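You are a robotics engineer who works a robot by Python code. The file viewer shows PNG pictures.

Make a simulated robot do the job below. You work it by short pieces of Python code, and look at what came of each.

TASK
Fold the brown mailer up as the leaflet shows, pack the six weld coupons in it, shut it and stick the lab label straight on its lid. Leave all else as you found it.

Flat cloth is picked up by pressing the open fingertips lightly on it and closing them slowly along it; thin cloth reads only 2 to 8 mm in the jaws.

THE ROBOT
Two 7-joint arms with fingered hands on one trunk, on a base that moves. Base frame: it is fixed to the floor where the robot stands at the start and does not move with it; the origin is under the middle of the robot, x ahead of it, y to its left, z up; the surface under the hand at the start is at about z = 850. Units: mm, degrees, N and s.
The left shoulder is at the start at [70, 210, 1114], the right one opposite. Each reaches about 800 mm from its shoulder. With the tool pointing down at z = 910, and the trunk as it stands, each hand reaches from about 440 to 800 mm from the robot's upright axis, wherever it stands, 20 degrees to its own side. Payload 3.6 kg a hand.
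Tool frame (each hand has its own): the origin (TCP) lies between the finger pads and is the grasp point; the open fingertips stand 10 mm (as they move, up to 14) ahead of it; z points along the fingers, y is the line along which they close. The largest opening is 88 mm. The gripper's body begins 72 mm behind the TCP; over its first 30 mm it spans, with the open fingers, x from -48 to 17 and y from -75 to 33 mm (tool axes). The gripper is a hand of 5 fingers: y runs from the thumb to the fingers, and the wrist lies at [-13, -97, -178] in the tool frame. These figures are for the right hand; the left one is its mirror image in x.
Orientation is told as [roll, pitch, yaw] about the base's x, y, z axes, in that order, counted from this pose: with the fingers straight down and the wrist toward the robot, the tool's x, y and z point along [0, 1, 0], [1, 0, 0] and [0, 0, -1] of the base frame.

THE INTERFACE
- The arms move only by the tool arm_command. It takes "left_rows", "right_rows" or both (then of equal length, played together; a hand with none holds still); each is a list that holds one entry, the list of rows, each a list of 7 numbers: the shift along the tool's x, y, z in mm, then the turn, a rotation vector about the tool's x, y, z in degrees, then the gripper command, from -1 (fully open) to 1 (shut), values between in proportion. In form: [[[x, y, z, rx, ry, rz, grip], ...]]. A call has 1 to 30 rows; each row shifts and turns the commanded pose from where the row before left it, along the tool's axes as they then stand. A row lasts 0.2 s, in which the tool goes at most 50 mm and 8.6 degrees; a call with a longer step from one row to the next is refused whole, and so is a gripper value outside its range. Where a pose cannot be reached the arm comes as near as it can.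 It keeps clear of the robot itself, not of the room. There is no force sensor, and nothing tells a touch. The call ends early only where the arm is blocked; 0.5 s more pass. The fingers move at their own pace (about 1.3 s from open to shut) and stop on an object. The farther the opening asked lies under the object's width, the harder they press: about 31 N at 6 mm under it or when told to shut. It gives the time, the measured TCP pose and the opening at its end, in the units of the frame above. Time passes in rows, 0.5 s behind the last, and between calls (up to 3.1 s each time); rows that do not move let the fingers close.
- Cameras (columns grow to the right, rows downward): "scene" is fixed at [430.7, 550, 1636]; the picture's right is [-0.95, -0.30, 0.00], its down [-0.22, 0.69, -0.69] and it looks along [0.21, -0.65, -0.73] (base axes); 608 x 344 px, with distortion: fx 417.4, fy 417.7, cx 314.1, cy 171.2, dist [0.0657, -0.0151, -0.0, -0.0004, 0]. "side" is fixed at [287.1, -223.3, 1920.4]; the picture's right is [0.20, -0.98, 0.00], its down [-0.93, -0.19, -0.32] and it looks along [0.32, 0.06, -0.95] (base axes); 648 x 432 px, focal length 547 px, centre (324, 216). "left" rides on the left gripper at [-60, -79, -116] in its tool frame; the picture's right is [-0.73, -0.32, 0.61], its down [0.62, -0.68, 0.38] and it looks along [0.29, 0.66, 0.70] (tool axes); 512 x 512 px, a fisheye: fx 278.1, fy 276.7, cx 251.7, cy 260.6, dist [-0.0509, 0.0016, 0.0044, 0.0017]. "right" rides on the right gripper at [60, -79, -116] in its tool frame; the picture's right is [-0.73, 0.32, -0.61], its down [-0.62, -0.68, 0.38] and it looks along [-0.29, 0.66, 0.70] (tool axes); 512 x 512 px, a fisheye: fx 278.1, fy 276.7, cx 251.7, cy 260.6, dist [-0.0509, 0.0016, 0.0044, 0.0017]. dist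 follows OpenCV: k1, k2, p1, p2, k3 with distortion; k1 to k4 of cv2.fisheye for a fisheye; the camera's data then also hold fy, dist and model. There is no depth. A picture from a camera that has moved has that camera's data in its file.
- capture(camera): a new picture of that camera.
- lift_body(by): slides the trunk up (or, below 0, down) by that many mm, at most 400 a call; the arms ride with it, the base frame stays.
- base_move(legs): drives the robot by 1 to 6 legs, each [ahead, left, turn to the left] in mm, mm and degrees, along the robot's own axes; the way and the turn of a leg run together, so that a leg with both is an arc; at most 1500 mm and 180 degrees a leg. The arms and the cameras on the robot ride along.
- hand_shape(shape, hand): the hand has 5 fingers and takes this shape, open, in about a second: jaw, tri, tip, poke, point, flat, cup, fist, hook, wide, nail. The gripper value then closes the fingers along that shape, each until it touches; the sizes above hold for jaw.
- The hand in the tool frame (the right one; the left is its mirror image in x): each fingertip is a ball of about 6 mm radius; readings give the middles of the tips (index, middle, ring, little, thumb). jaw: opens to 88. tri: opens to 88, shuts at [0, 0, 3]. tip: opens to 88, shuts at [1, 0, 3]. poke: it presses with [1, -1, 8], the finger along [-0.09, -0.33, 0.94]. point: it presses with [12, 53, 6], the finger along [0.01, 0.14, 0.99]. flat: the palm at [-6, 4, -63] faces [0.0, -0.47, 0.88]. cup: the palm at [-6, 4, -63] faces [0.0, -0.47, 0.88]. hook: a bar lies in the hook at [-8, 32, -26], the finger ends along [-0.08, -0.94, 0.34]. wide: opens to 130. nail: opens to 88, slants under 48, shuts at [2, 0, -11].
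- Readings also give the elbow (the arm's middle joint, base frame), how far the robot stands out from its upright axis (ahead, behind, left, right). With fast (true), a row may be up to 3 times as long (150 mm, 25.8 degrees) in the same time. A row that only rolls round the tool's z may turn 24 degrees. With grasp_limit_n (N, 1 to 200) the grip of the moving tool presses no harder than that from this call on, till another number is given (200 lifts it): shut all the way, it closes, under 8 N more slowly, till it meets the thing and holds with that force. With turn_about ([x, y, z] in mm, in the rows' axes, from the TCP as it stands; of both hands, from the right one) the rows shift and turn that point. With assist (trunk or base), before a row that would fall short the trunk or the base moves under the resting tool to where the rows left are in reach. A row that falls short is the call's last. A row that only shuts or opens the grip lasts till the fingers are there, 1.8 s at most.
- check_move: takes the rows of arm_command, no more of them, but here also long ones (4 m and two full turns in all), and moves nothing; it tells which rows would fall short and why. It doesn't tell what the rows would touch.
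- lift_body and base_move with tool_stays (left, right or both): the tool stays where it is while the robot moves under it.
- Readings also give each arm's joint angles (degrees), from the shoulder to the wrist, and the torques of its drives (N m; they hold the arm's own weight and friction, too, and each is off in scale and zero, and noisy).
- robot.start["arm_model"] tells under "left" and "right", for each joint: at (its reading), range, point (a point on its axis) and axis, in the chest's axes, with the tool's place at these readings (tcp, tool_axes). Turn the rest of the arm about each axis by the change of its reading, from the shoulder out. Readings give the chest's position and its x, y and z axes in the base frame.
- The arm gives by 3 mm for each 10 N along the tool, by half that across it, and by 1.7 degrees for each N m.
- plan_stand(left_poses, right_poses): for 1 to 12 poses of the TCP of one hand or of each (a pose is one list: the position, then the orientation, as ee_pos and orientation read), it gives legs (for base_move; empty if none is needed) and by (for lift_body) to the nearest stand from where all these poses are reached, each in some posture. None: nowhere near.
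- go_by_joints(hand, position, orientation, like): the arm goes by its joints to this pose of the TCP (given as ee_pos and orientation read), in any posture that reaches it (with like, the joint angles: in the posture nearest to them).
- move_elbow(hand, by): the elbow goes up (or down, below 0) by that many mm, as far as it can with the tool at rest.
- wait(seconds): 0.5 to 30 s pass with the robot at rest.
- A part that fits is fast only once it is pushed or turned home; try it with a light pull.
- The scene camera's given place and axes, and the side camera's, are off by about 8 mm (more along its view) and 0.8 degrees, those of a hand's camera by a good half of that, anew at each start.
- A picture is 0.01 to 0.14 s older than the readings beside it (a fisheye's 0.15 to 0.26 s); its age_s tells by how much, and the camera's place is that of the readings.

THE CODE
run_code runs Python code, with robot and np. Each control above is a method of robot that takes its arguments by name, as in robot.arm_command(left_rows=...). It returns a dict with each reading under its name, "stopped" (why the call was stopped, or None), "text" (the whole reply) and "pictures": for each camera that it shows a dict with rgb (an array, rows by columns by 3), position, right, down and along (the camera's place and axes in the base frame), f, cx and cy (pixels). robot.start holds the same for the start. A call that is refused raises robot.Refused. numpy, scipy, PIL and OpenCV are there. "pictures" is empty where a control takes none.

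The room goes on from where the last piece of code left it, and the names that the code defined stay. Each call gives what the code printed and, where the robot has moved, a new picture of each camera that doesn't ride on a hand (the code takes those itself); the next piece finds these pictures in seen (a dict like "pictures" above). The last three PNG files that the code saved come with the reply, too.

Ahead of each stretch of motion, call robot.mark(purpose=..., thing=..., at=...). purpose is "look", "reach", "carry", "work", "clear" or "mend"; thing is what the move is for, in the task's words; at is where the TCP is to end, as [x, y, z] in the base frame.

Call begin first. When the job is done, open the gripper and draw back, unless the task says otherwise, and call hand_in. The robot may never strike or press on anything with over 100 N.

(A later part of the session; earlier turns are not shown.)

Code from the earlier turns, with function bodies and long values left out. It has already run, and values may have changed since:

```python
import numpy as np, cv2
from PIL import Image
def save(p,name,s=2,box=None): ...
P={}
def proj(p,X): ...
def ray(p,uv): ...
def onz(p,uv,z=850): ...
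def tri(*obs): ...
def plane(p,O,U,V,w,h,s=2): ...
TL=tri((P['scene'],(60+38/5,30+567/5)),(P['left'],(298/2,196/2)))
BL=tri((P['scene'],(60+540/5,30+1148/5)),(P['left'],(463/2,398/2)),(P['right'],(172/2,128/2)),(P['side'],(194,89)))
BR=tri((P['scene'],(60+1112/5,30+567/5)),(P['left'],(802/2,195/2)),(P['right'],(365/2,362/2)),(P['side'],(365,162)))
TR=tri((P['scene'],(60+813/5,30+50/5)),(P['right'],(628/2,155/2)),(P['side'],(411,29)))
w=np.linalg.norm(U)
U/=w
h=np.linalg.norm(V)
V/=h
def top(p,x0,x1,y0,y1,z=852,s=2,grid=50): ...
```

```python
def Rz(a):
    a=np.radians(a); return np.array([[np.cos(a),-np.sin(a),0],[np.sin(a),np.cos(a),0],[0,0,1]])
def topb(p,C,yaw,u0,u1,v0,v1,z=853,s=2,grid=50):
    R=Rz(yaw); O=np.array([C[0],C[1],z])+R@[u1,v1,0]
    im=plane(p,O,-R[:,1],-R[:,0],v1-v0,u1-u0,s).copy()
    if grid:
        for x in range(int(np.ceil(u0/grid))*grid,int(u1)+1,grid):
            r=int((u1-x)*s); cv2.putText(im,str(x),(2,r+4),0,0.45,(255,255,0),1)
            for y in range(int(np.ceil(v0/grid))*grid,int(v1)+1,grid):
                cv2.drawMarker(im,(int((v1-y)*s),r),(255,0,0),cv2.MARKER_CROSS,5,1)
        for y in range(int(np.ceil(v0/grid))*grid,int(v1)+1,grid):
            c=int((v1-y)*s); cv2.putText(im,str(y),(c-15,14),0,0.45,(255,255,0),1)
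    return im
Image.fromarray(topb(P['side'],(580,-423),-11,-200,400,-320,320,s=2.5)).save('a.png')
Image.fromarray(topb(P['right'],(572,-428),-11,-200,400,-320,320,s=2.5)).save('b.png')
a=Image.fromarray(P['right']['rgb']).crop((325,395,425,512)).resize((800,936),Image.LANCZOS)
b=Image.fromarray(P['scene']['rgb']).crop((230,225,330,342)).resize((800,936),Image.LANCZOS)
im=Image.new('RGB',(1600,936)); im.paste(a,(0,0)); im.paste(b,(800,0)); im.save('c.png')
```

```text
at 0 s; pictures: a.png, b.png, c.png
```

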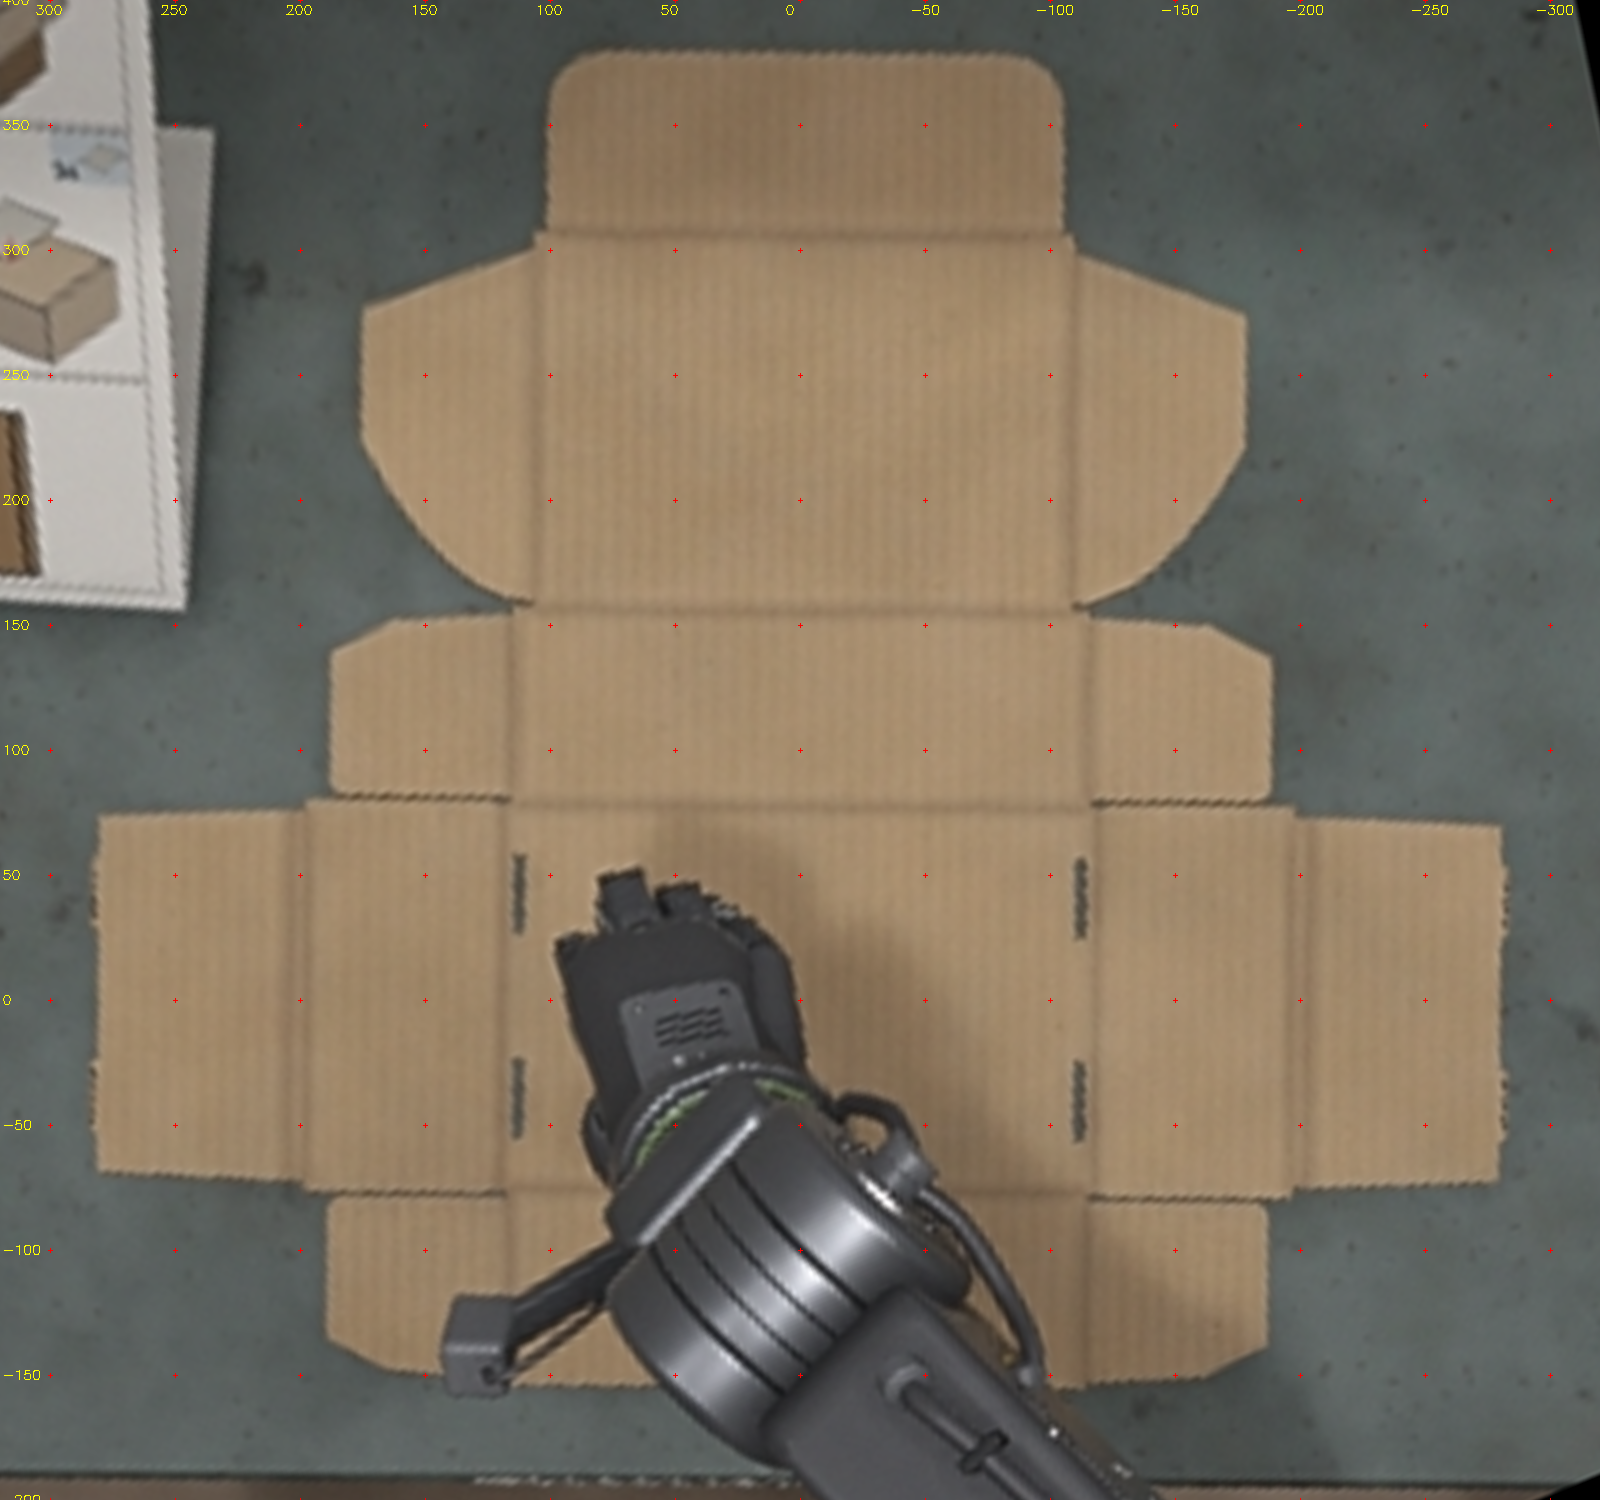

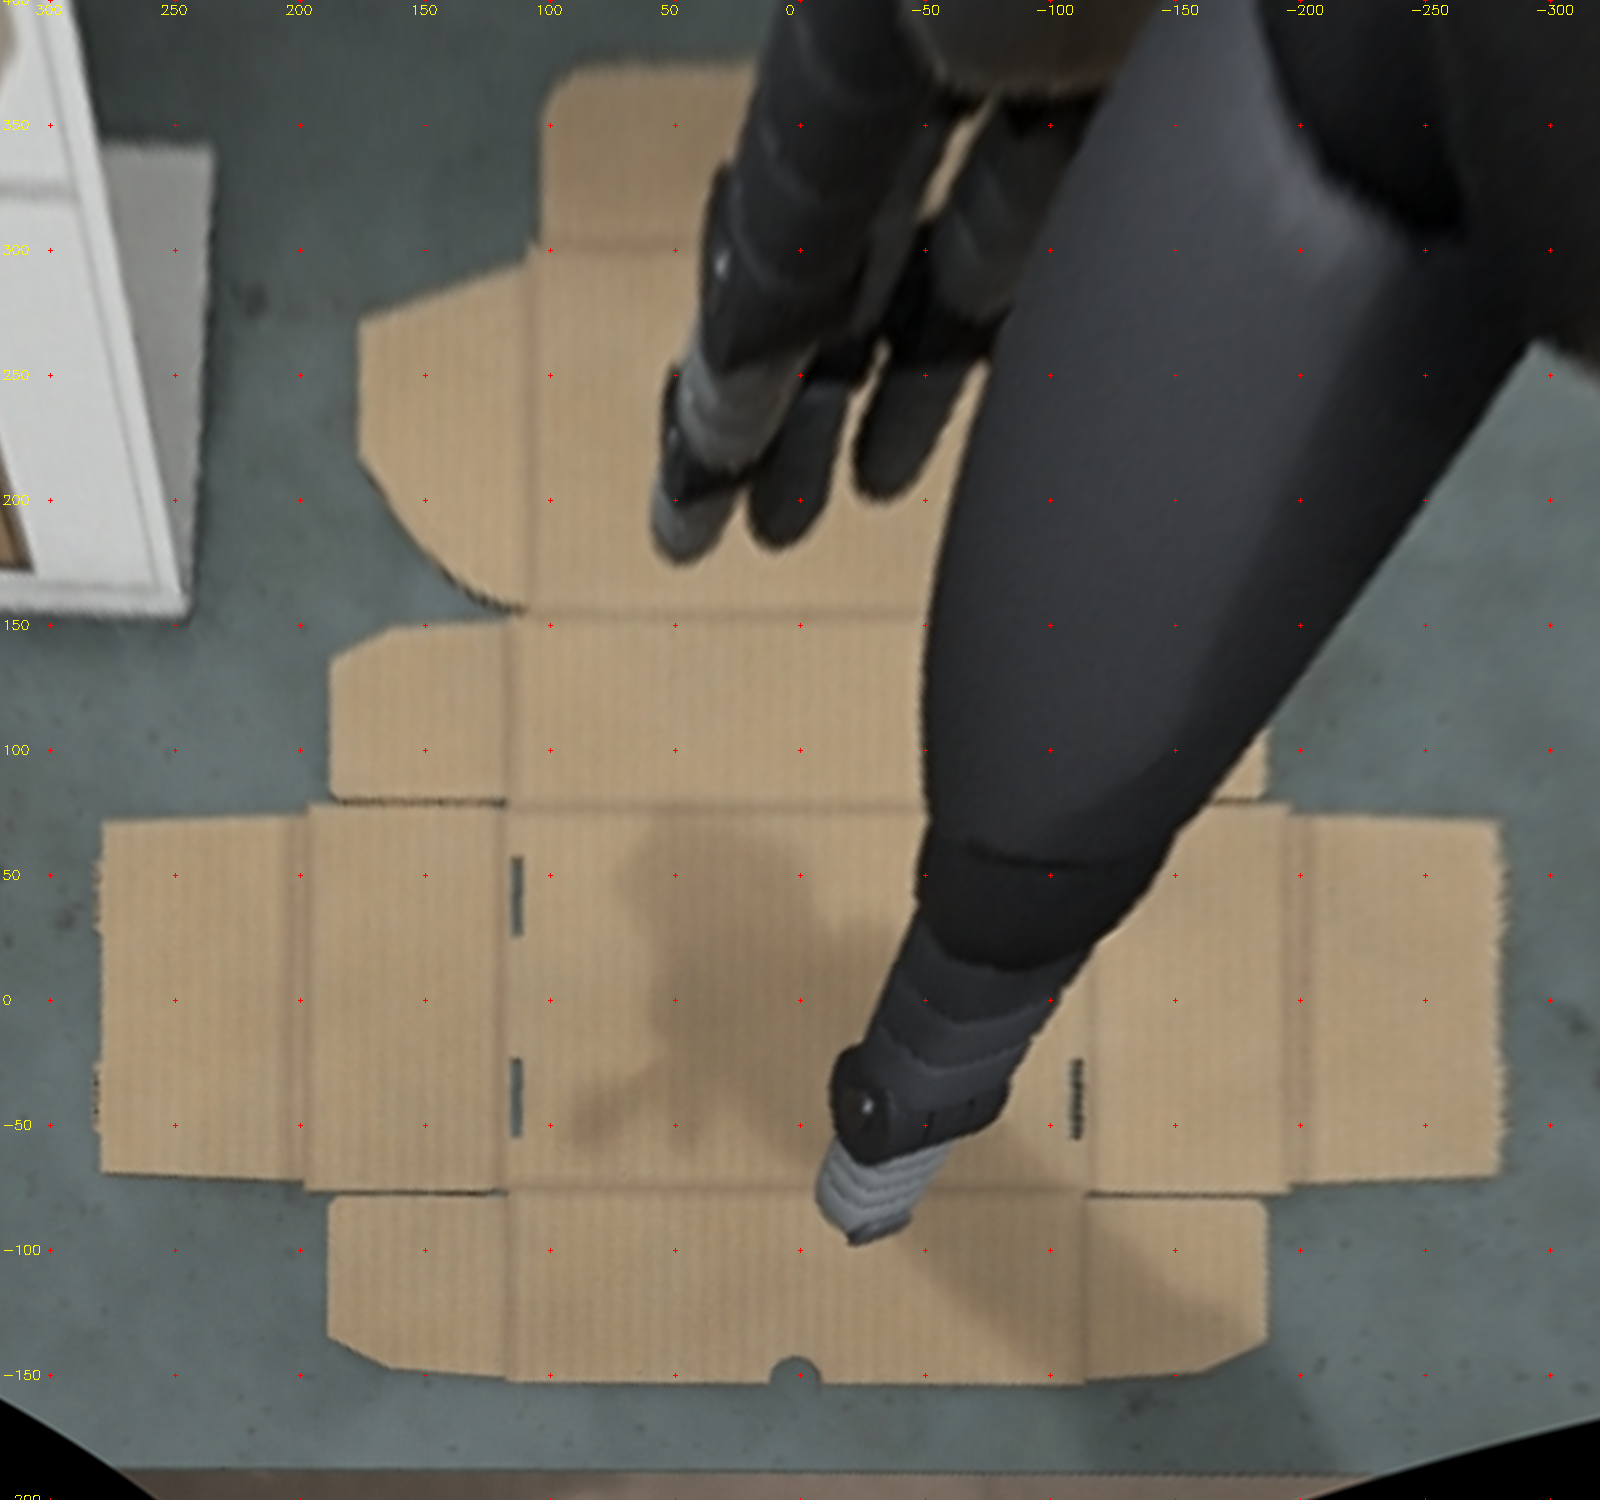

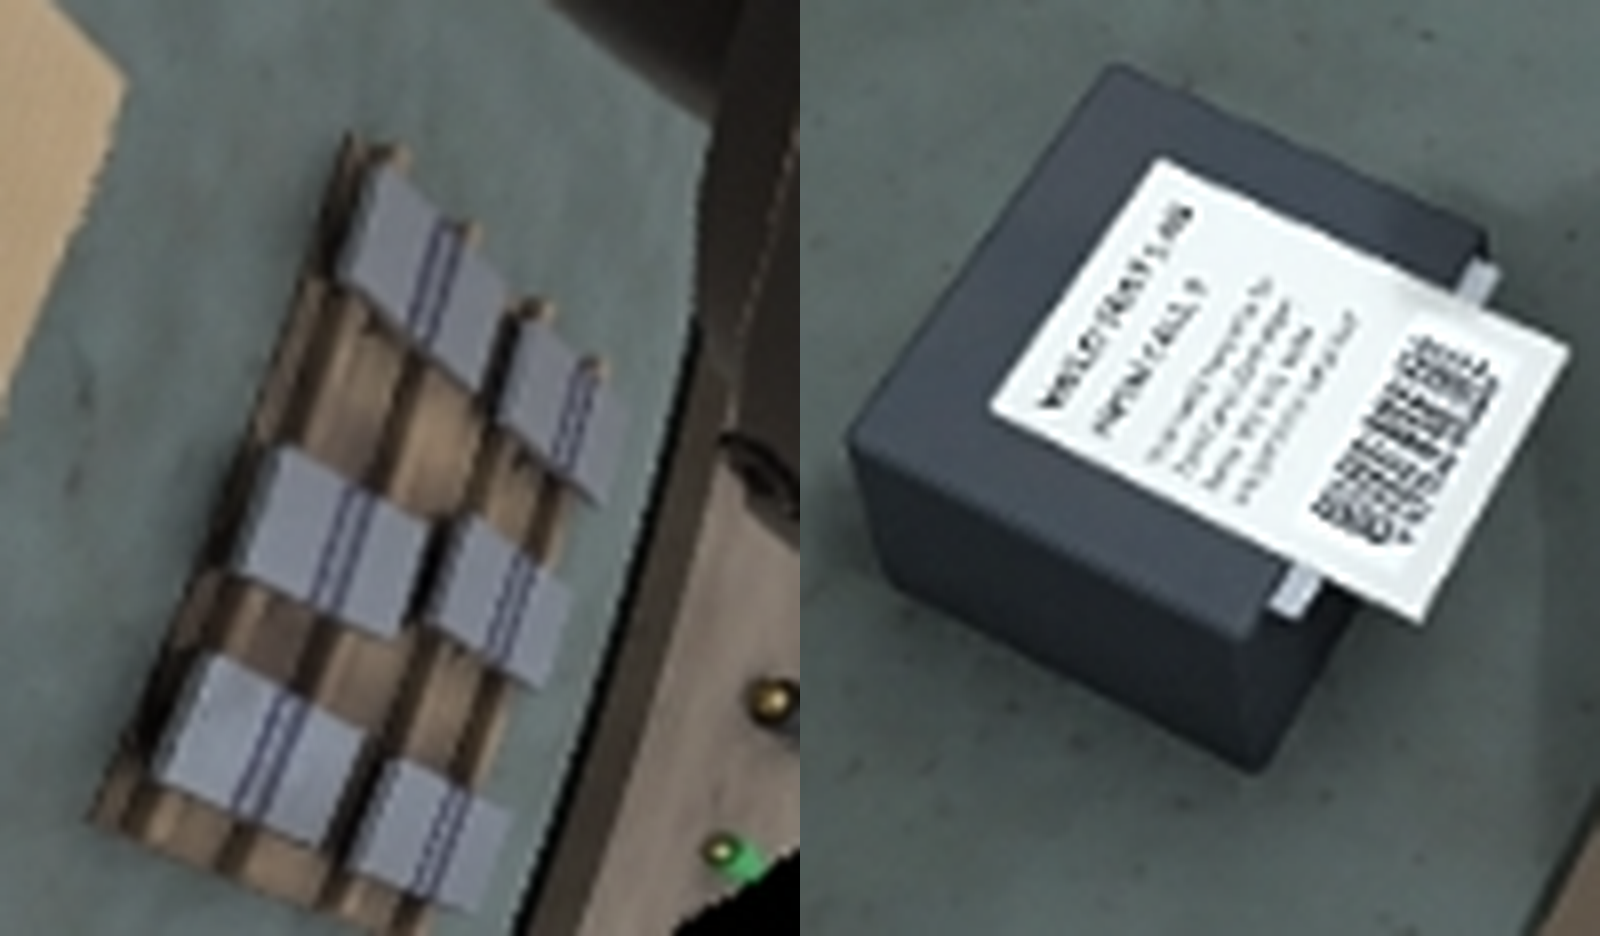

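```python
from scipy.spatial.transform import Rotation as Rot, Slerp
from scipy.optimize import least_squares
R0=np.array([[0,1,0],[1,0,0],[0,0,-1.]]).T
def ori2R(o): return Rot.from_euler('xyz',o,degrees=True).as_matrix()@R0
def R2ori(R): return Rot.from_matrix(R@R0.T).as_euler('xyz',degrees=True)
def rv(v): return Rot.from_rotvec(np.radians(np.asarray(v,float))).as_matrix()
AM=robot.start['arm_model']
def _rod(a,t):
    K=np.array([[0,-a[2],a[1]],[a[2],0,-a[0]],[-a[1],a[0],0]]); return np.eye(3)+np.sin(t)*K+(1-np.cos(t))*K@K
_A={h:(np.array(AM[h]['at']),np.array(AM[h]['point']),np.array(AM[h]['axis'])/np.linalg.norm(AM[h]['axis'],axis=1)[:,None],np.array(AM[h]['tcp']),np.array(AM[h]['tool_axes']).T,np.array(AM[h]['range'])) for h in AM}
def fk(h,q,full=False):
    at,pt,ax,tcp,TA,rg=_A[h]; R=np.eye(3); t=np.zeros(3); pts=[]; axs=[]
    for i in range(7):
        pts.append(R@pt[i]+t); axs.append(R@ax[i])
        Ri=_rod(ax[i],np.radians(q[i]-at[i])); t=t+R@(pt[i]-Ri@pt[i]); R=R@Ri
    if full: return R@tcp+t,R@TA,np.array(pts),np.array(axs)
    return R@tcp+t,R@TA
def ik(h,p,R,q0,it=80):
    rg=_A[h][5]; lo=rg[:,0]+2; hi=rg[:,1]-2; q=np.clip(np.array(q0,float),lo,hi)
    for k in range(it):
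        pp,RR,pts,axs=fk(h,q,True)
        e=np.r_[p-pp,200*Rot.from_matrix(R@RR.T).as_rotvec()]
        if np.linalg.norm(e)<0.3: break
        J=np.vstack([np.cross(axs,pp-pts).T,200*axs.T])
        m=np.minimum(q-lo,hi-q); w=np.clip(m/25,0.03,1)
        Jw=J*w; dq=w*(Jw.T@np.linalg.solve(Jw@Jw.T+100*np.eye(6),e))
        dq=np.degrees(dq); dq*=min(1,15/np.abs(dq).max()); q=np.clip(q+dq,lo,hi)
    return q,np.linalg.norm(e)
def ikbest(h,p,R,n=6,seed=0):
    rg=_A[h][5]; rs=np.random.RandomState(seed); best=None
    for k in range(n):
        q0=_A[h][0] if k==0 else rs.uniform(rg[:,0]*0.7,rg[:,1]*0.7)
        q,e=ik(h,p,R,q0); m=np.minimum(q-rg[:,0],rg[:,1]-q).min()
        sc=(m if e<1 else -e)
        if best is None or sc>best[0]: best=(sc,q)
    return best
for h in AM:
    print(h,fk(h,np.zeros(7),True)[2].round(0),fk(h,np.zeros(7),True)[3].round(2))
    p,R,pts,axs=fk(h,_A[h][0],True); print('in tool',((pts-p)@R).round(0)[-3:],(axs@R).round(2)[-1])
# reach map right hand: tcp at chest-relative
for dz in [-250,-400]:
  for D in [450,550,650,750]:
    print(dz,D,[ (yaw,int(ikbest('right',np.array([D,-150,dz]),ori2R([0,0,yaw]),4)[0])) for yaw in [-90,-45,0,45,90,135]])
```

```text
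left [[  68.  143.    0.]
 [  68.  211.    0.]
 [  68.  211.  -92.]
 [  97.  211. -307.]
 [  68.  211. -400.]
 [  69.  211. -598.]
 [  69.  210. -653.]] [[ 0. -1.  0.]
 [ 1. -0.  0.]
 [-0.  0.  1.]
 [ 0. -1.  0.]
 [-0.  0.  1.]
 [-0. -1.  0.]
 [-0.  0.  1.]]
in tool [[ 204. -149. -178.]
 [  13.  -97. -178.]
 [  13.  -64. -134.]] [ 0.  -0.6 -0.8]
right [[  68. -142.    0.]
 [  68. -210.    0.]
 [  68. -210.  -92.]
 [  97. -210. -306.]
 [  68. -210. -400.]
 [  69. -210. -598.]
 [  69. -210. -653.]] [[ 0. -1.  0.]
 [-1.  0. -0.]
 [ 0. -0. -1.]
 [-0. -1.  0.]
 [ 0. -0. -1.]
 [ 0. -1.  0.]
 [ 0. -0. -1.]]
in tool [[-113. -265. -208.]
 [ -13.  -97. -178.]
 [ -13.  -64. -134.]] [0.  0.6 0.8]
-250 450 [(-90, -66), (-45, -30), (0, 5), (45, 10), (90, 32), (135, 3)]
-250 550 [(-90, -100), (-45, -59), (0, -9), (45, 3), (90, 26), (135, -6)]
-250 650 [(-90, -15), (-45, 2), (0, 8), (45, 7), (90, 2), (135, -55)]
-250 750 [(-90, -64), (-45, -14), (0, 29), (45, -19), (90, -69), (135, -115)]
-400 450 [(-90, -83), (-45, -3), (0, 13), (45, -73), (90, 2), (135, 2)]
-400 550 [(-90, -77), (-45, 2), (0, 25), (45, -3), (90, 8), (135, -7)]
-400 650 [(-90, -21), (-45, 6), (0, 18), (45, 2), (90, -25), (135, -67)]
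-400 750 [(-90, -89), (-45, -44), (0, -23), (45, -48), (90, -94), (135, -136)]
at 0 s; pictures: none, as the robot has not moved
```

```python
_Z={h:fk(h,np.zeros(7),True) for h in AM}
def iks(h,p,R,step=4):
    p0,Rt0,pts,axs=_Z[h]; axs=np.round(axs); S=pts[1]; E=pts[3]; W0=pts[5]
    W=p+R@(Rt0.T@(W0-p0)); T=W-S; d=np.linalg.norm(T)
    q4s=np.linspace(11,144,134); ds=[np.linalg.norm(E-S+_rod(axs[3],np.radians(a))@(W0-E)) for a in q4s[::7]]+[np.linalg.norm(E-S+_rod(axs[3],np.radians(144))@(W0-E))]
    qq=np.r_[q4s[::7],144]
    if d>ds[0] or d<ds[-1]: return np.zeros((0,7))
    q4=np.interp(-d,-np.array(ds),qq); R4=_rod(axs[3],np.radians(q4)); w=E-S+R4@(W0-E)
    rg=_A[h][5]; out=[]; s2=axs[1][0]; s5=axs[4][2]
    for q3 in np.arange(-146,147,step):
        R3=_rod(axs[2],np.radians(q3)); v=R3@w; r=np.hypot(v[1],v[2])
        if abs(T[1])>r: continue
        for sg in (1,-1):
            a=sg*np.arccos(T[1]/r)-np.arctan2(v[2],v[1]); q2=(np.degrees(a*s2)+180)%360-180
            if not rg[1,0]<=q2<=rg[1,1]: continue
            R2=_rod(axs[1],np.radians(q2)); v2=R2@v
            q1=(np.degrees(np.arctan2(T[2],T[0])-np.arctan2(v2[2],v2[0]))+180)%360-180
            if not rg[0,0]<=q1<=rg[0,1]: continue
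            M=(_rod(axs[0],np.radians(q1))@R2@R3@R4).T@R@Rt0.T
            b=np.arccos(np.clip(M[2,2],-1,1)); al=np.arctan2(M[1,2],M[0,2]); ga=np.arctan2(M[2,1],-M[2,0])
            for (A_,B_,G_) in ((al,b,ga),(al+np.pi,-b,ga+np.pi)):
                q=np.array([q1,q2,q3,q4,np.degrees(A_*s5),-np.degrees(B_),np.degrees(G_*s5)]); q=(q+180)%360-180
                out.append(q)
    return np.array(out).reshape(-1,7)
def marg(h,Q):
    rg=_A[h][5]; return np.minimum(Q-rg[:,0],rg[:,1]-Q).min(-1)
def reach(h,p,R):
    Q=iks(h,np.asarray(p,float),R)
    if len(Q)==0: return -99,None
    m=marg(h,Q); i=m.argmax(); return int(m[i]),Q[i].round(0)
m,q=reach('right',[550,-150,-250],ori2R([0,0,30])); print(m,q,fk('right',q))
for h,s in (('right',1),):
 for y in [-50,-200]:
  for dz in [-150,-250,-350,-450]:
   for D in [450,520,600,680,750]:
    print(y,dz,D,[ (yaw,reach(h,[D,y,dz],ori2R([0,0,yaw]))[0]) for yaw in [-60,-30,0,30,60,90,120]])
```

```text
37 [  92.   50. -106.  105.   66.  -44.   37.] (array([ 548.11908056, -153.68713119, -250.87812104]), array([[-0.49287092,  0.87007465, -0.00779906],
       [ 0.87009908,  0.49287777, -0.00163198],
       [ 0.0024236 , -0.00759032, -0.99997626]]))
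-50 -150 450 [(-60, 9), (-30, 13), (0, 17), (30, 17), (60, 24), (90, 33), (120, 21)]
-50 -150 520 [(-60, 6), (-30, 13), (0, 21), (30, 32), (60, 37), (90, 29), (120, 12)]
-50 -150 600 [(-60, 4), (-30, 14), (0, 25), (30, 33), (60, 35), (90, 20), (120, -13)]
-50 -150 680 [(-60, -99), (-30, 15), (0, 27), (30, 34), (60, 27), (90, -99), (120, -99)]
-50 -150 750 [(-60, -99), (-30, -99), (0, -99), (30, -99), (60, -99), (90, -99), (120, -99)]
-50 -250 450 [(-60, 9), (-30, 12), (0, 17), (30, 19), (60, 26), (90, 37), (120, 25)]
-50 -250 520 [(-60, 7), (-30, 13), (0, 21), (30, 33), (60, 41), (90, 34), (120, 18)]
-50 -250 600 [(-60, 5), (-30, 15), (0, 25), (30, 37), (60, 41), (90, 26), (120, -99)]
-50 -250 680 [(-60, -99), (-30, 18), (0, 30), (30, 40), (60, 33), (90, -99), (120, -99)]
-50 -250 750 [(-60, -99), (-30, -99), (0, -99), (30, -99), (60, -99), (90, -99), (120, -99)]
-50 -350 450 [(-60, 6), (-30, 9), (0, 14), (30, 27), (60, 34), (90, 41), (120, 29)]
-50 -350 520 [(-60, 7), (-30, 13), (0, 21), (30, 37), (60, 45), (90, 38), (120, 21)]
-50 -350 600 [(-60, 8), (-30, 17), (0, 29), (30, 41), (60, 45), (90, 28), (120, -99)]
-50 -350 680 [(-60, -99), (-30, 20), (0, 32), (30, 36), (60, -99), (90, -99), (120, -99)]
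-50 -350 750 [(-60, -99), (-30, -99), (0, -99), (30, -99), (60, -99), (90, -99), (120, -99)]
-50 -450 450 [(-60, 5), (-30, 9), (0, 17), (30, 35), (60, 48), (90, 45), (120, 31)]
-50 -450 520 [(-60, 9), (-30, 13), (0, 25), (30, 42), (60, 51), (90, 41), (120, 18)]
-50 -450 600 [(-60, 9), (-30, 21), (0, 34), (30, 43), (60, 39), (90, -99), (120, -99)]
-50 -450 680 [(-60, -99), (-30, -99), (0, -99), (30, -99), (60, -99), (90, -99), (120, -99)]
-50 -450 750 [(-60, -99), (-30, -99), (0, -99), (30, -99), (60, -99), (90, -99), (120, -99)]
-200 -150 450 [(-60, 5), (-30, 9), (0, 9), (30, 14), (60, 25), (90, 22), (120, 10)]
-200 -150 520 [(-60, 5), (-30, 11), (0, 21), (30, 31), (60, 32), (90, 20), (120, 2)]
-200 -150 600 [(-60, 5), (-30, 15), (0, 25), (30, 34), (60, 29), (90, 11), (120, -19)]
-200 -150 680 [(-60, 6), (-30, 18), (0, 29), (30, 33), (60, 20), (90, -99), (120, -99)]
-200 -150 750 [(-60, -99), (-30, 20), (0, 30), (30, -99), (60, -99), (90, -99), (120, -99)]
-200 -250 450 [(-60, 4), (-30, 7), (0, 11), (30, 16), (60, 26), (90, 29), (120, 16)]
-200 -250 520 [(-60, 5), (-30, 12), (0, 25), (30, 32), (60, 39), (90, 26), (120, 9)]
-200 -250 600 [(-60, 9), (-30, 17), (0, 29), (30, 41), (60, 37), (90, 17), (120, -16)]
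-200 -250 680 [(-60, 10), (-30, 22), (0, 34), (30, 41), (60, 26), (90, -99), (120, -99)]
-200 -250 750 [(-60, -99), (-30, 18), (0, 30), (30, -99), (60, -99), (90, -99), (120, -99)]
-200 -350 450 [(-60, 5), (-30, 8), (0, 20), (30, 25), (60, 34), (90, 37), (120, 21)]
-200 -350 520 [(-60, 8), (-30, 13), (0, 29), (30, 40), (60, 45), (90, 32), (120, 13)]
-200 -350 600 [(-60, 11), (-30, 21), (0, 35), (30, 47), (60, 41), (90, 19), (120, -99)]
-200 -350 680 [(-60, 15), (-30, 27), (0, 41), (30, 47), (60, -99), (90, -99), (120, -99)]
-200 -350 750 [(-60, -99), (-30, -99), (0, -99), (30, -99), (60, -99), (90, -99), (120, -99)]
-200 -450 450 [(-60, 5), (-30, 11), (0, 27), (30, 39), (60, 48), (90, 41), (120, 25)]
-200 -450 520 [(-60, 10), (-30, 17), (0, 34), (30, 53), (60, 51), (90, 34), (120, 12)]
-200 -450 600 [(-60, 16), (-30, 25), (0, 42), (30, 54), (60, 44), (90, -99), (120, -99)]
-200 -450 680 [(-60, -99), (-30, 29), (0, 36), (30, -99), (60, -99), (90, -99), (120, -99)]
-200 -450 750 [(-60, -99), (-30, -99), (0, -99), (30, -99), (60, -99), (90, -99), (120, -99)]
at 0 s; pictures: none, as the robot has not moved
```

```python
CAP=[dict(P)]; RD=[robot.start]
def brief(r):
    print('t',r['t'],'stopped',r['stopped'])
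    for h in ('left','right'):
        print(' ',h,r[h+'_ee_pos'],r[h+'_orientation'],'open',r[h+'_opening'],'q',np.round(r[h+'_joint angles']).astype(int).tolist())
robot.mark(purpose='reach',thing='brown mailer',at=[445,-729,1076])
r=robot.base_move(legs=[[52,-315,-10.9]]); print(r['text']); last=r
def snap(cs=('scene','side','left','right')):
    global P
    P={}
    for c in cs:
        rr=robot.capture(camera=c); P[c]=rr['pictures'][c]
    CAP.append(dict(P)); RD.append(last); return P
snap(); save(P['left'],'l.png',2); save(P['right'],'r.png',2)
```

```text
t: 2.6
left_ee_pos: [501.9, -280.7, 1064.0]
left_orientation: [0.1, 0.1, -11.1]
left_opening: 87.6
left_shape: jaw
left_fingertips: [[-4.4, 49.7, 2.6], [8.5, 49.7, 3.2], [22.2, 49.1, 0.1], [36.9, 48.1, -16.5], [0.7, -49.5, 0.4]]
left_joint angles: [121.8, 48.0, -99.7, 124.5, 79.4, -80.9, 77.6]
left_joint torques: [10.6, -1.49, 5.22, -1.56, -0.48, 0.07, 0.08]
left_elbow: [362.6, 41.2, 1227.3]
right_ee_pos: [441.8, -729.1, 1075.2]
right_orientation: [0.1, 0.1, -11.2]
right_opening: 87.6
right_shape: jaw
right_fingertips: [[4.5, 49.1, 1.4], [-8.6, 49.9, 4.1], [-23.1, 50.2, -0.2], [-35.9, 47.4, -16.2], [-0.1, -50.0, 2.0]]
right_joint angles: [-11.1, 123.8, 18.9, 114.4, 99.0, -50.8, 40.9]
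right_joint torques: [8.21, 7.29, 6.35, -3.06, -0.15, 0.2, -0.1]
right_elbow: [61.9, -798.3, 1282.1]
trunk travel left (down, up): [-650.0, 290.0]
robot x, y, heading: [21.9, -319.0, -11.3]
stands out: [557.0, 267.0, 484.0, 540.0]
chest position: [21.5, -321.3, 1114.4]
chest axes: [[0.9811, -0.1937, -0.0024], [0.1937, 0.9811, 0.0013], [0.0021, -0.0017, 1.0]]
at 3 s; pictures: scene, side, l.png, r.png
```

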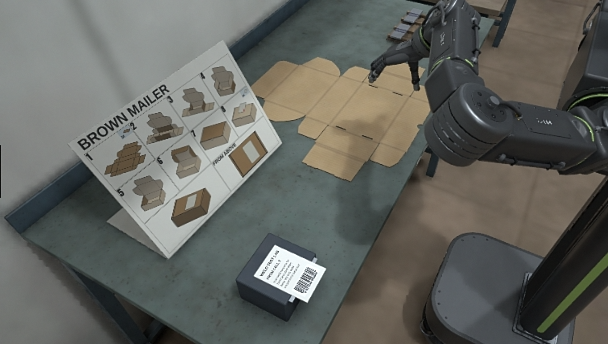

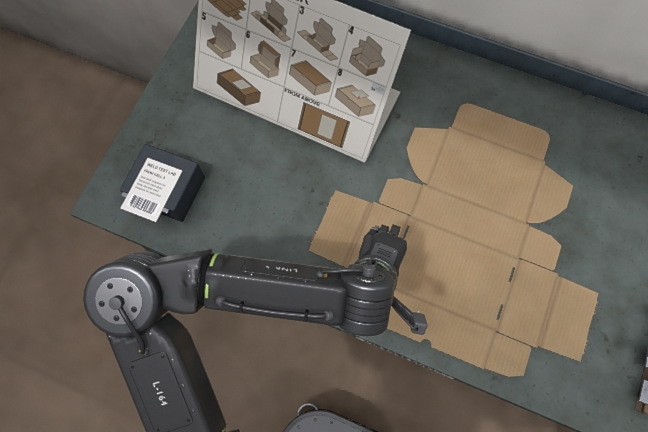

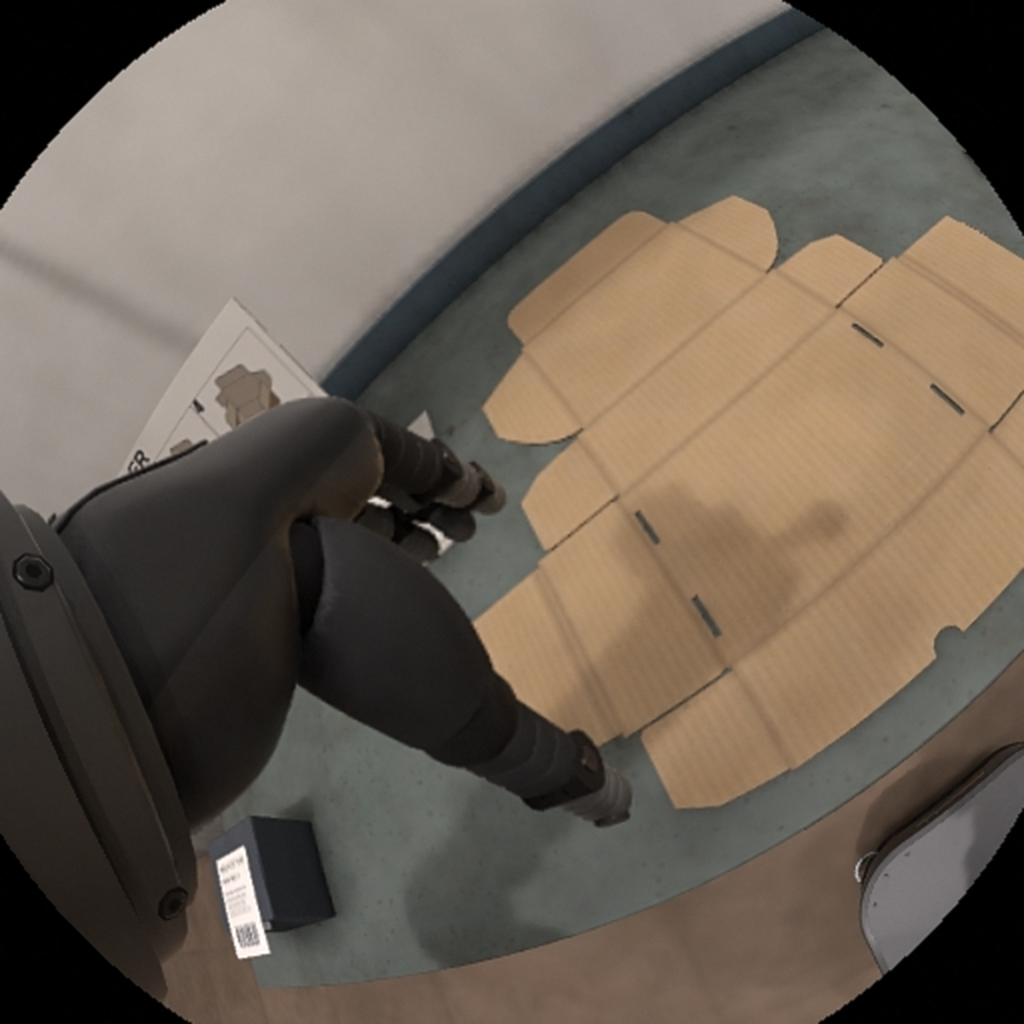

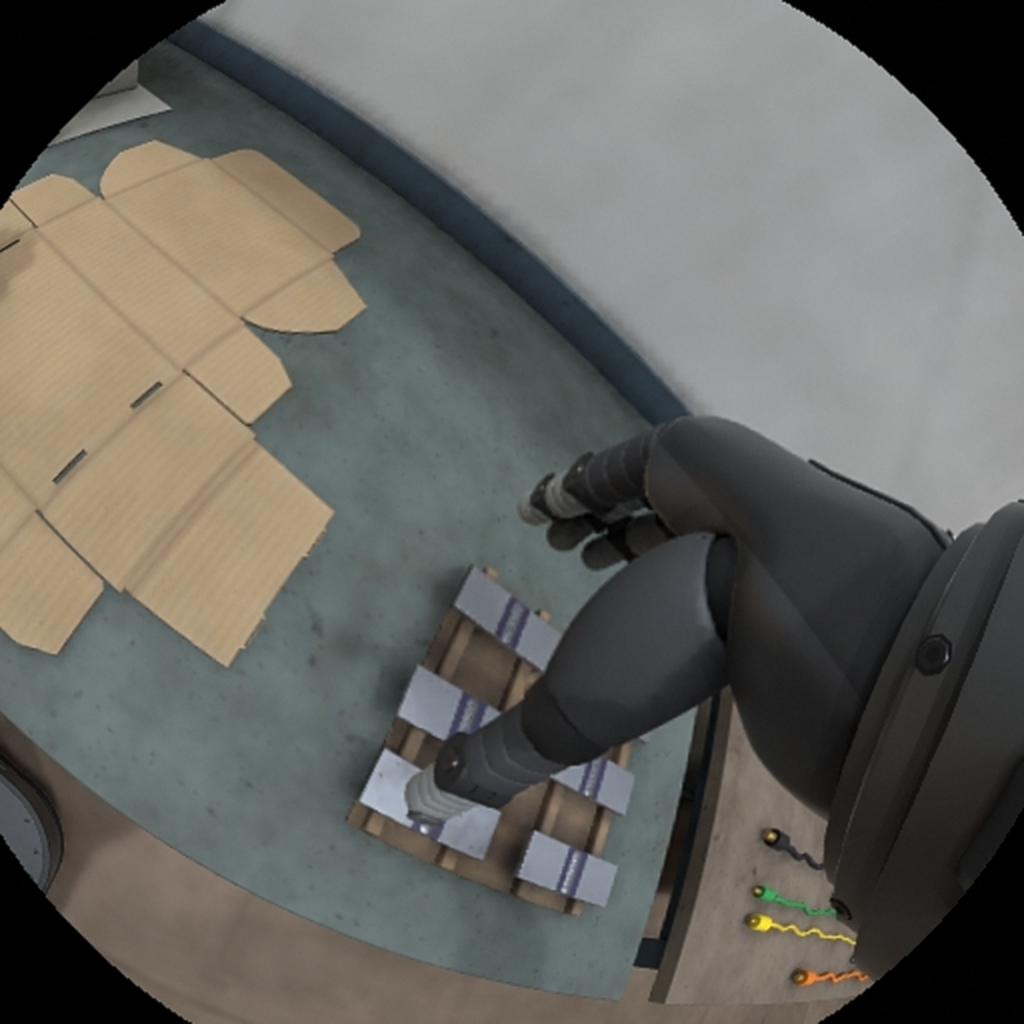

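```python
C0=np.array([572,-428.]); YAW=-11.
KP=[(-154,0),(-134,188),(-134,-188),(-82,188),(-82,-188),(-77,118),(-77,-118),(78,118),(78,-118),(-70,280),(-70,-280),(72,280),(72,-280),(-75,198),(-75,-198),(78,196),(78,-196),(136,188),(136,-188),(157,112),(157,-112),(274,176),(274,-176),(302,106),(302,-106),(41,112),(41,-112),(-40,112),(-40,-112),(370,95),(370,-95)]
s=2; U0,U1,V0,V1=-220,420,-340,340
def uv2px(u,v): return (V1-v)*s,(U1-u)*s
def rect(p,C=C0,yaw=YAW): return topb(p,C,yaw,U0,U1,V0,V1,z=853,s=s,grid=0)
def feat(im):
    f=im.astype(np.float32); return cv2.GaussianBlur(f[...,0]*1.0-f[...,2]*0.6,(0,0),1.5)
ref=rect(CAP[1]['left'])
views=[(i,c) for i in (0,1) for c in ('scene','side','left','right')]
ims={k:rect(CAP[k[0]][k[1]]) for k in views}
Image.fromarray(np.hstack([topb(CAP[1]['left'],C0,YAW,U0,U1,V0,V1,s=1.4),topb(CAP[1]['right'],C0,YAW,U0,U1,V0,V1,s=1.4)])).save('a.png')
Image.fromarray(topb(CAP[1]['right'],C0,YAW,-200,150,-700,-250,s=3,z=880)).save('b.png')
```

```text
at 3 s; pictures: a.png, b.png
```

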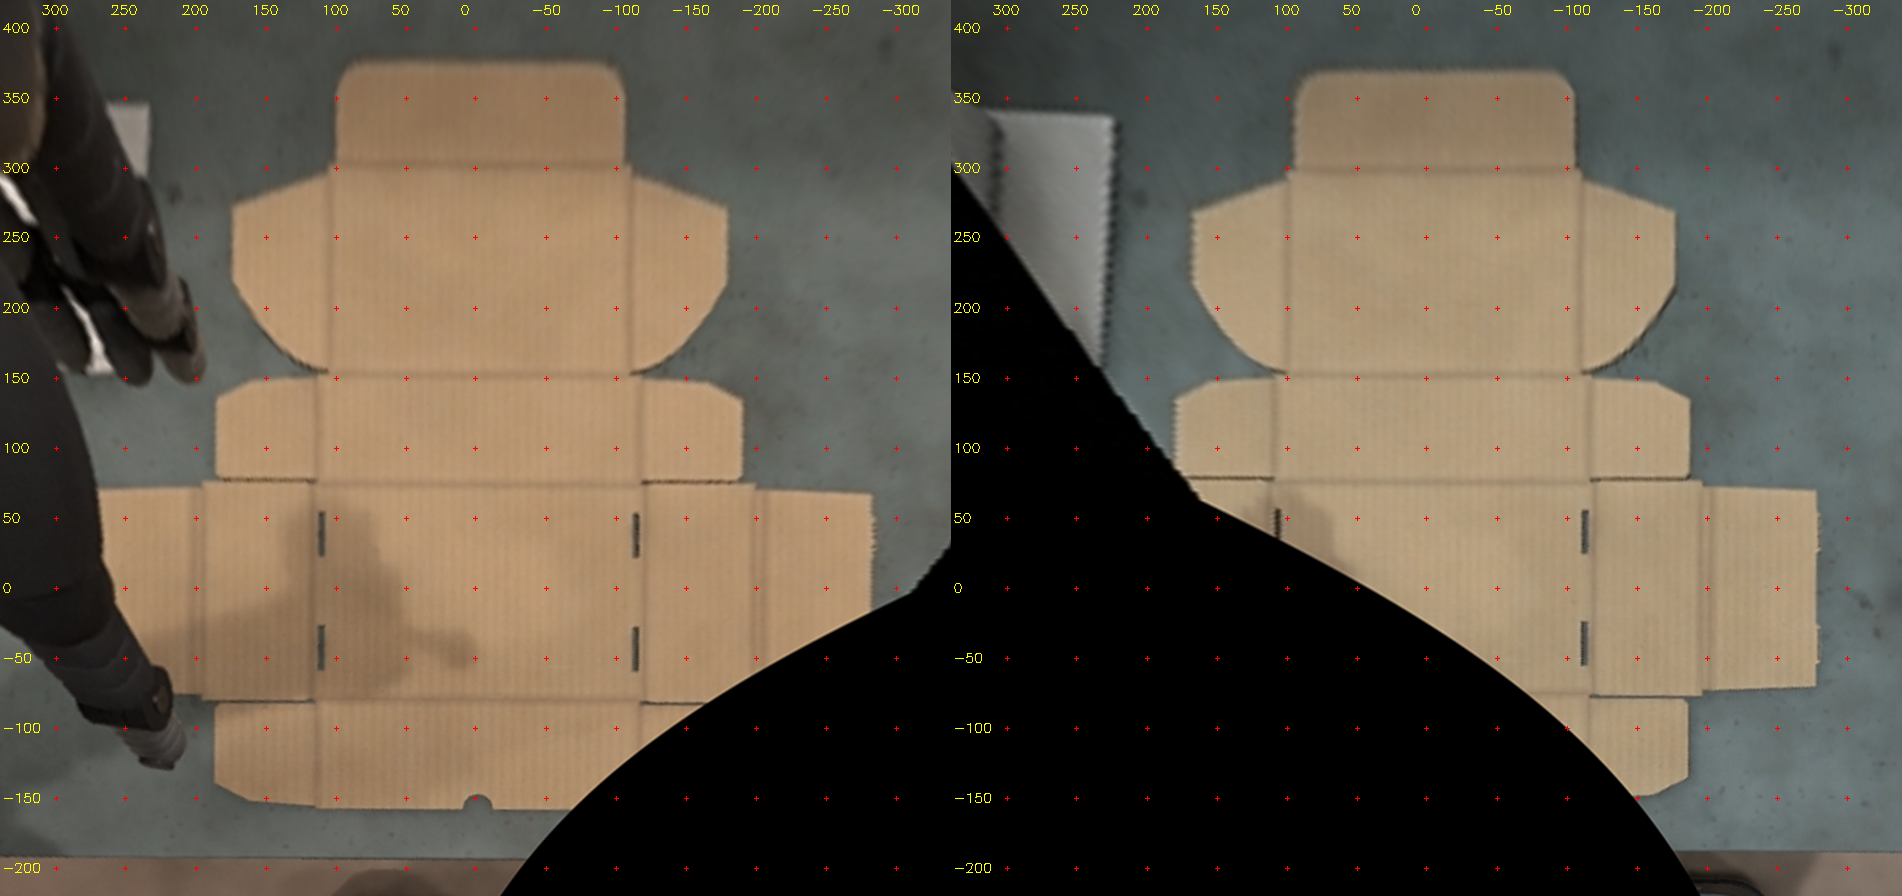

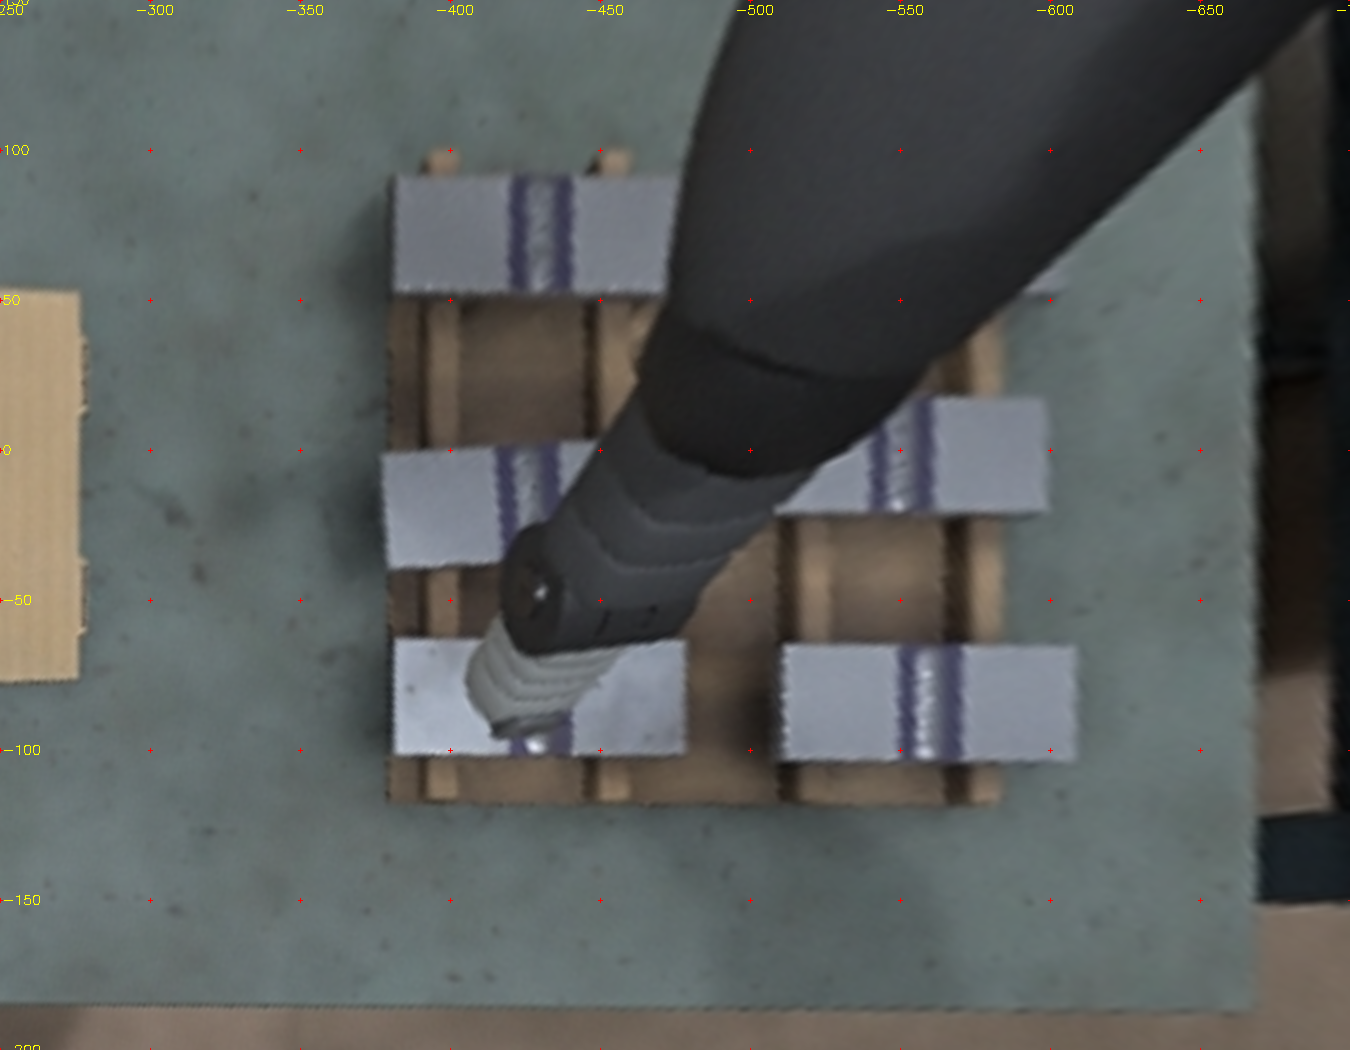

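```python
F={k:feat(v) for k,v in ims.items()}
def B2W(u,v,z=853,C=C0,yaw=YAW): return np.r_[C,z]+Rz(yaw)@[u,v,0]
obs=[]
W_=30
for j,(u,v) in enumerate(KP):
    x,y=[int(round(a)) for a in uv2px(u,v)]
    # choose template: side capture with most cardboard
    cand=[(0,'side'),(1,'side')]
    k0=max(cand,key=lambda k:F[k][y-W_:y+W_,x-W_:x+W_].mean())
    if (u,v)==(-154,0): k0=(0,'right')
    T=F[k0][y-W_:y+W_+1,x-W_:x+W_+1]
    for k in views:
        if k[1]=='scene':
            xo,yo=x+int(2*(20-0.02*v+0.015*u)),y+6
        else: xo,yo=x,y
        S=24
        A=F[k][max(0,yo-W_-S):yo+W_+S+1,max(0,xo-W_-S):xo+W_+S+1]
        if A.shape!=(2*(W_+S)+1,)*2: continue
        m=cv2.matchTemplate(A,T,cv2.TM_CCOEFF_NORMED); _,mx,_,(a,b)=cv2.minMaxLoc(m)
        if mx<0.88 or a in(0,2*S) or b in (0,2*S): continue
        da=0.5*(m[b,a-1]-m[b,a+1])/(m[b,a-1]-2*mx+m[b,a+1]); db=0.5*(m[b-1,a]-m[b+1,a])/(m[b-1,a]-2*mx+m[b+1,a])
        xx,yy=xo-S+a+da,yo-S+b+db
        obs.append((k,j,proj(CAP[k[0]][k[1]],B2W(U1-yy/s,V1-xx/s))[0]))
from collections import Counter; print(Counter(o[0] for o in obs))
CAL={c:np.zeros(6) for c in ('scene','side','left','right')}
def corr(p,c,cal=None):
    e=(cal or CAL)[c]; M=np.stack([p['right'],p['down'],p['along']],1); q=dict(p)
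    q['position']=p['position']+M@e[:3]; M2=M@rv(e[3:]); q['right'],q['down'],q['along']=M2.T; return q
cams=['scene','side','left','right']
def unpack(x):
    cal={c:x[6*i:6*i+6] for i,c in enumerate(cams)}; z=x[24]; pts=x[25:25+2*len(KP)].reshape(-1,2); return cal,z,pts
def res(x):
    cal,z,pts=unpack(x); r=[]
    pc={k:corr(CAP[k[0]][k[1]],k[1],cal) for k in views}
    for k,j,uv in obs: r+=list((proj(pc[k],B2W(*pts[j],z))[0]-uv)/0.5)
    for c in cams:
        sc=1 if c in('scene','side') else 0.55
        r+=list(cal[c]/(sc*np.array([4,4,7,.5,.5,.5])))
    r.append((z-853)/5); r+=list((pts-np.array(KP)).ravel()/30)
    return np.array(r)
x0=np.r_[np.zeros(24),853,np.array(KP,float).ravel()]
sol=least_squares(res,x0,loss='soft_l1'); cal,z,pts=unpack(sol.x)
for c in cams: print(c,cal[c].round(2))
print(z,np.sqrt(np.mean(res(sol.x)[:2*len(obs)]**2))*.5)
cov=np.linalg.inv(sol.jac.T@sol.jac); print(np.sqrt(np.diag(cov))[:29].round(2))
print(np.c_[KP,pts.round(1)])
```

```text
Counter({(0, 'side'): 29, (0, 'scene'): 25, (1, 'side'): 24, (1, 'left'): 23, (1, 'scene'): 20, (0, 'right'): 19, (1, 'right'): 12, (0, 'left'): 9})
scene [-0.22  0.29  1.43 -0.52 -0.53 -0.08]
side [ 4.46  3.44  0.88 -0.13 -0.19 -0.16]
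left [-3.69 -0.55  5.61 -0.07 -0.22  0.11]
right [ 0.05  0.39 -1.17  0.5  -0.08  0.27]
851.7972072886259 0.14851082849579952
[2.67 2.52 3.51 0.12 0.13 0.1  4.21 3.95 2.7  0.21 0.22 0.08 2.07 1.55
 2.47 0.12 0.14 0.07 1.61 1.79 2.48 0.14 0.16 0.07 2.4  2.08 1.72 2.1
 1.79]
[[-154.     0.  -152.7    2.5]
 [-134.   188.  -138.9  184.4]
 [-134.  -188.  -136.8 -190.8]
 [ -82.   188.   -86.9  184.8]
 [ -82.  -188.   -85.1 -190.6]
 [ -77.   118.   -81.6  114.6]
 [ -77.  -118.   -80.4 -121.4]
 [  78.   118.    73.3  115.5]
 [  78.  -118.    73.9 -119.9]
 [ -70.   280.   -74.7  276.7]
 [ -70.  -280.   -72.8 -282.3]
 [  72.   280.    66.7  277.2]
 [  72.  -280.    68.3 -281.5]
 [ -75.   198.   -79.7  194.7]
 [ -75.  -198.   -78.  -200.7]
 [  78.   196.    73.1  193.3]
 [  78.  -196.    74.2 -197.5]
 [ 136.   188.   131.   185.6]
 [ 136.  -188.   131.9 -189.5]
 [ 157.   112.   152.4  109.9]
 [ 157.  -112.   152.7 -113.7]
 [ 274.   176.   268.7  174.1]
 [ 274.  -176.   269.4 -177. ]
 [ 302.   106.   296.8  104.6]
 [ 302.  -106.   297.2 -106.8]
 [  41.   112.    36.4  109.4]
 [  41.  -112.    36.8 -114.2]
 [ -40.   112.   -44.9  109. ]
 [ -40.  -112.   -43.9 -114.6]
 [ 370.    95.   364.4   93.6]
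 [ 370.   -95.   364.5  -95.9]]
at 3 s; pictures: none, as the robot has not moved
```

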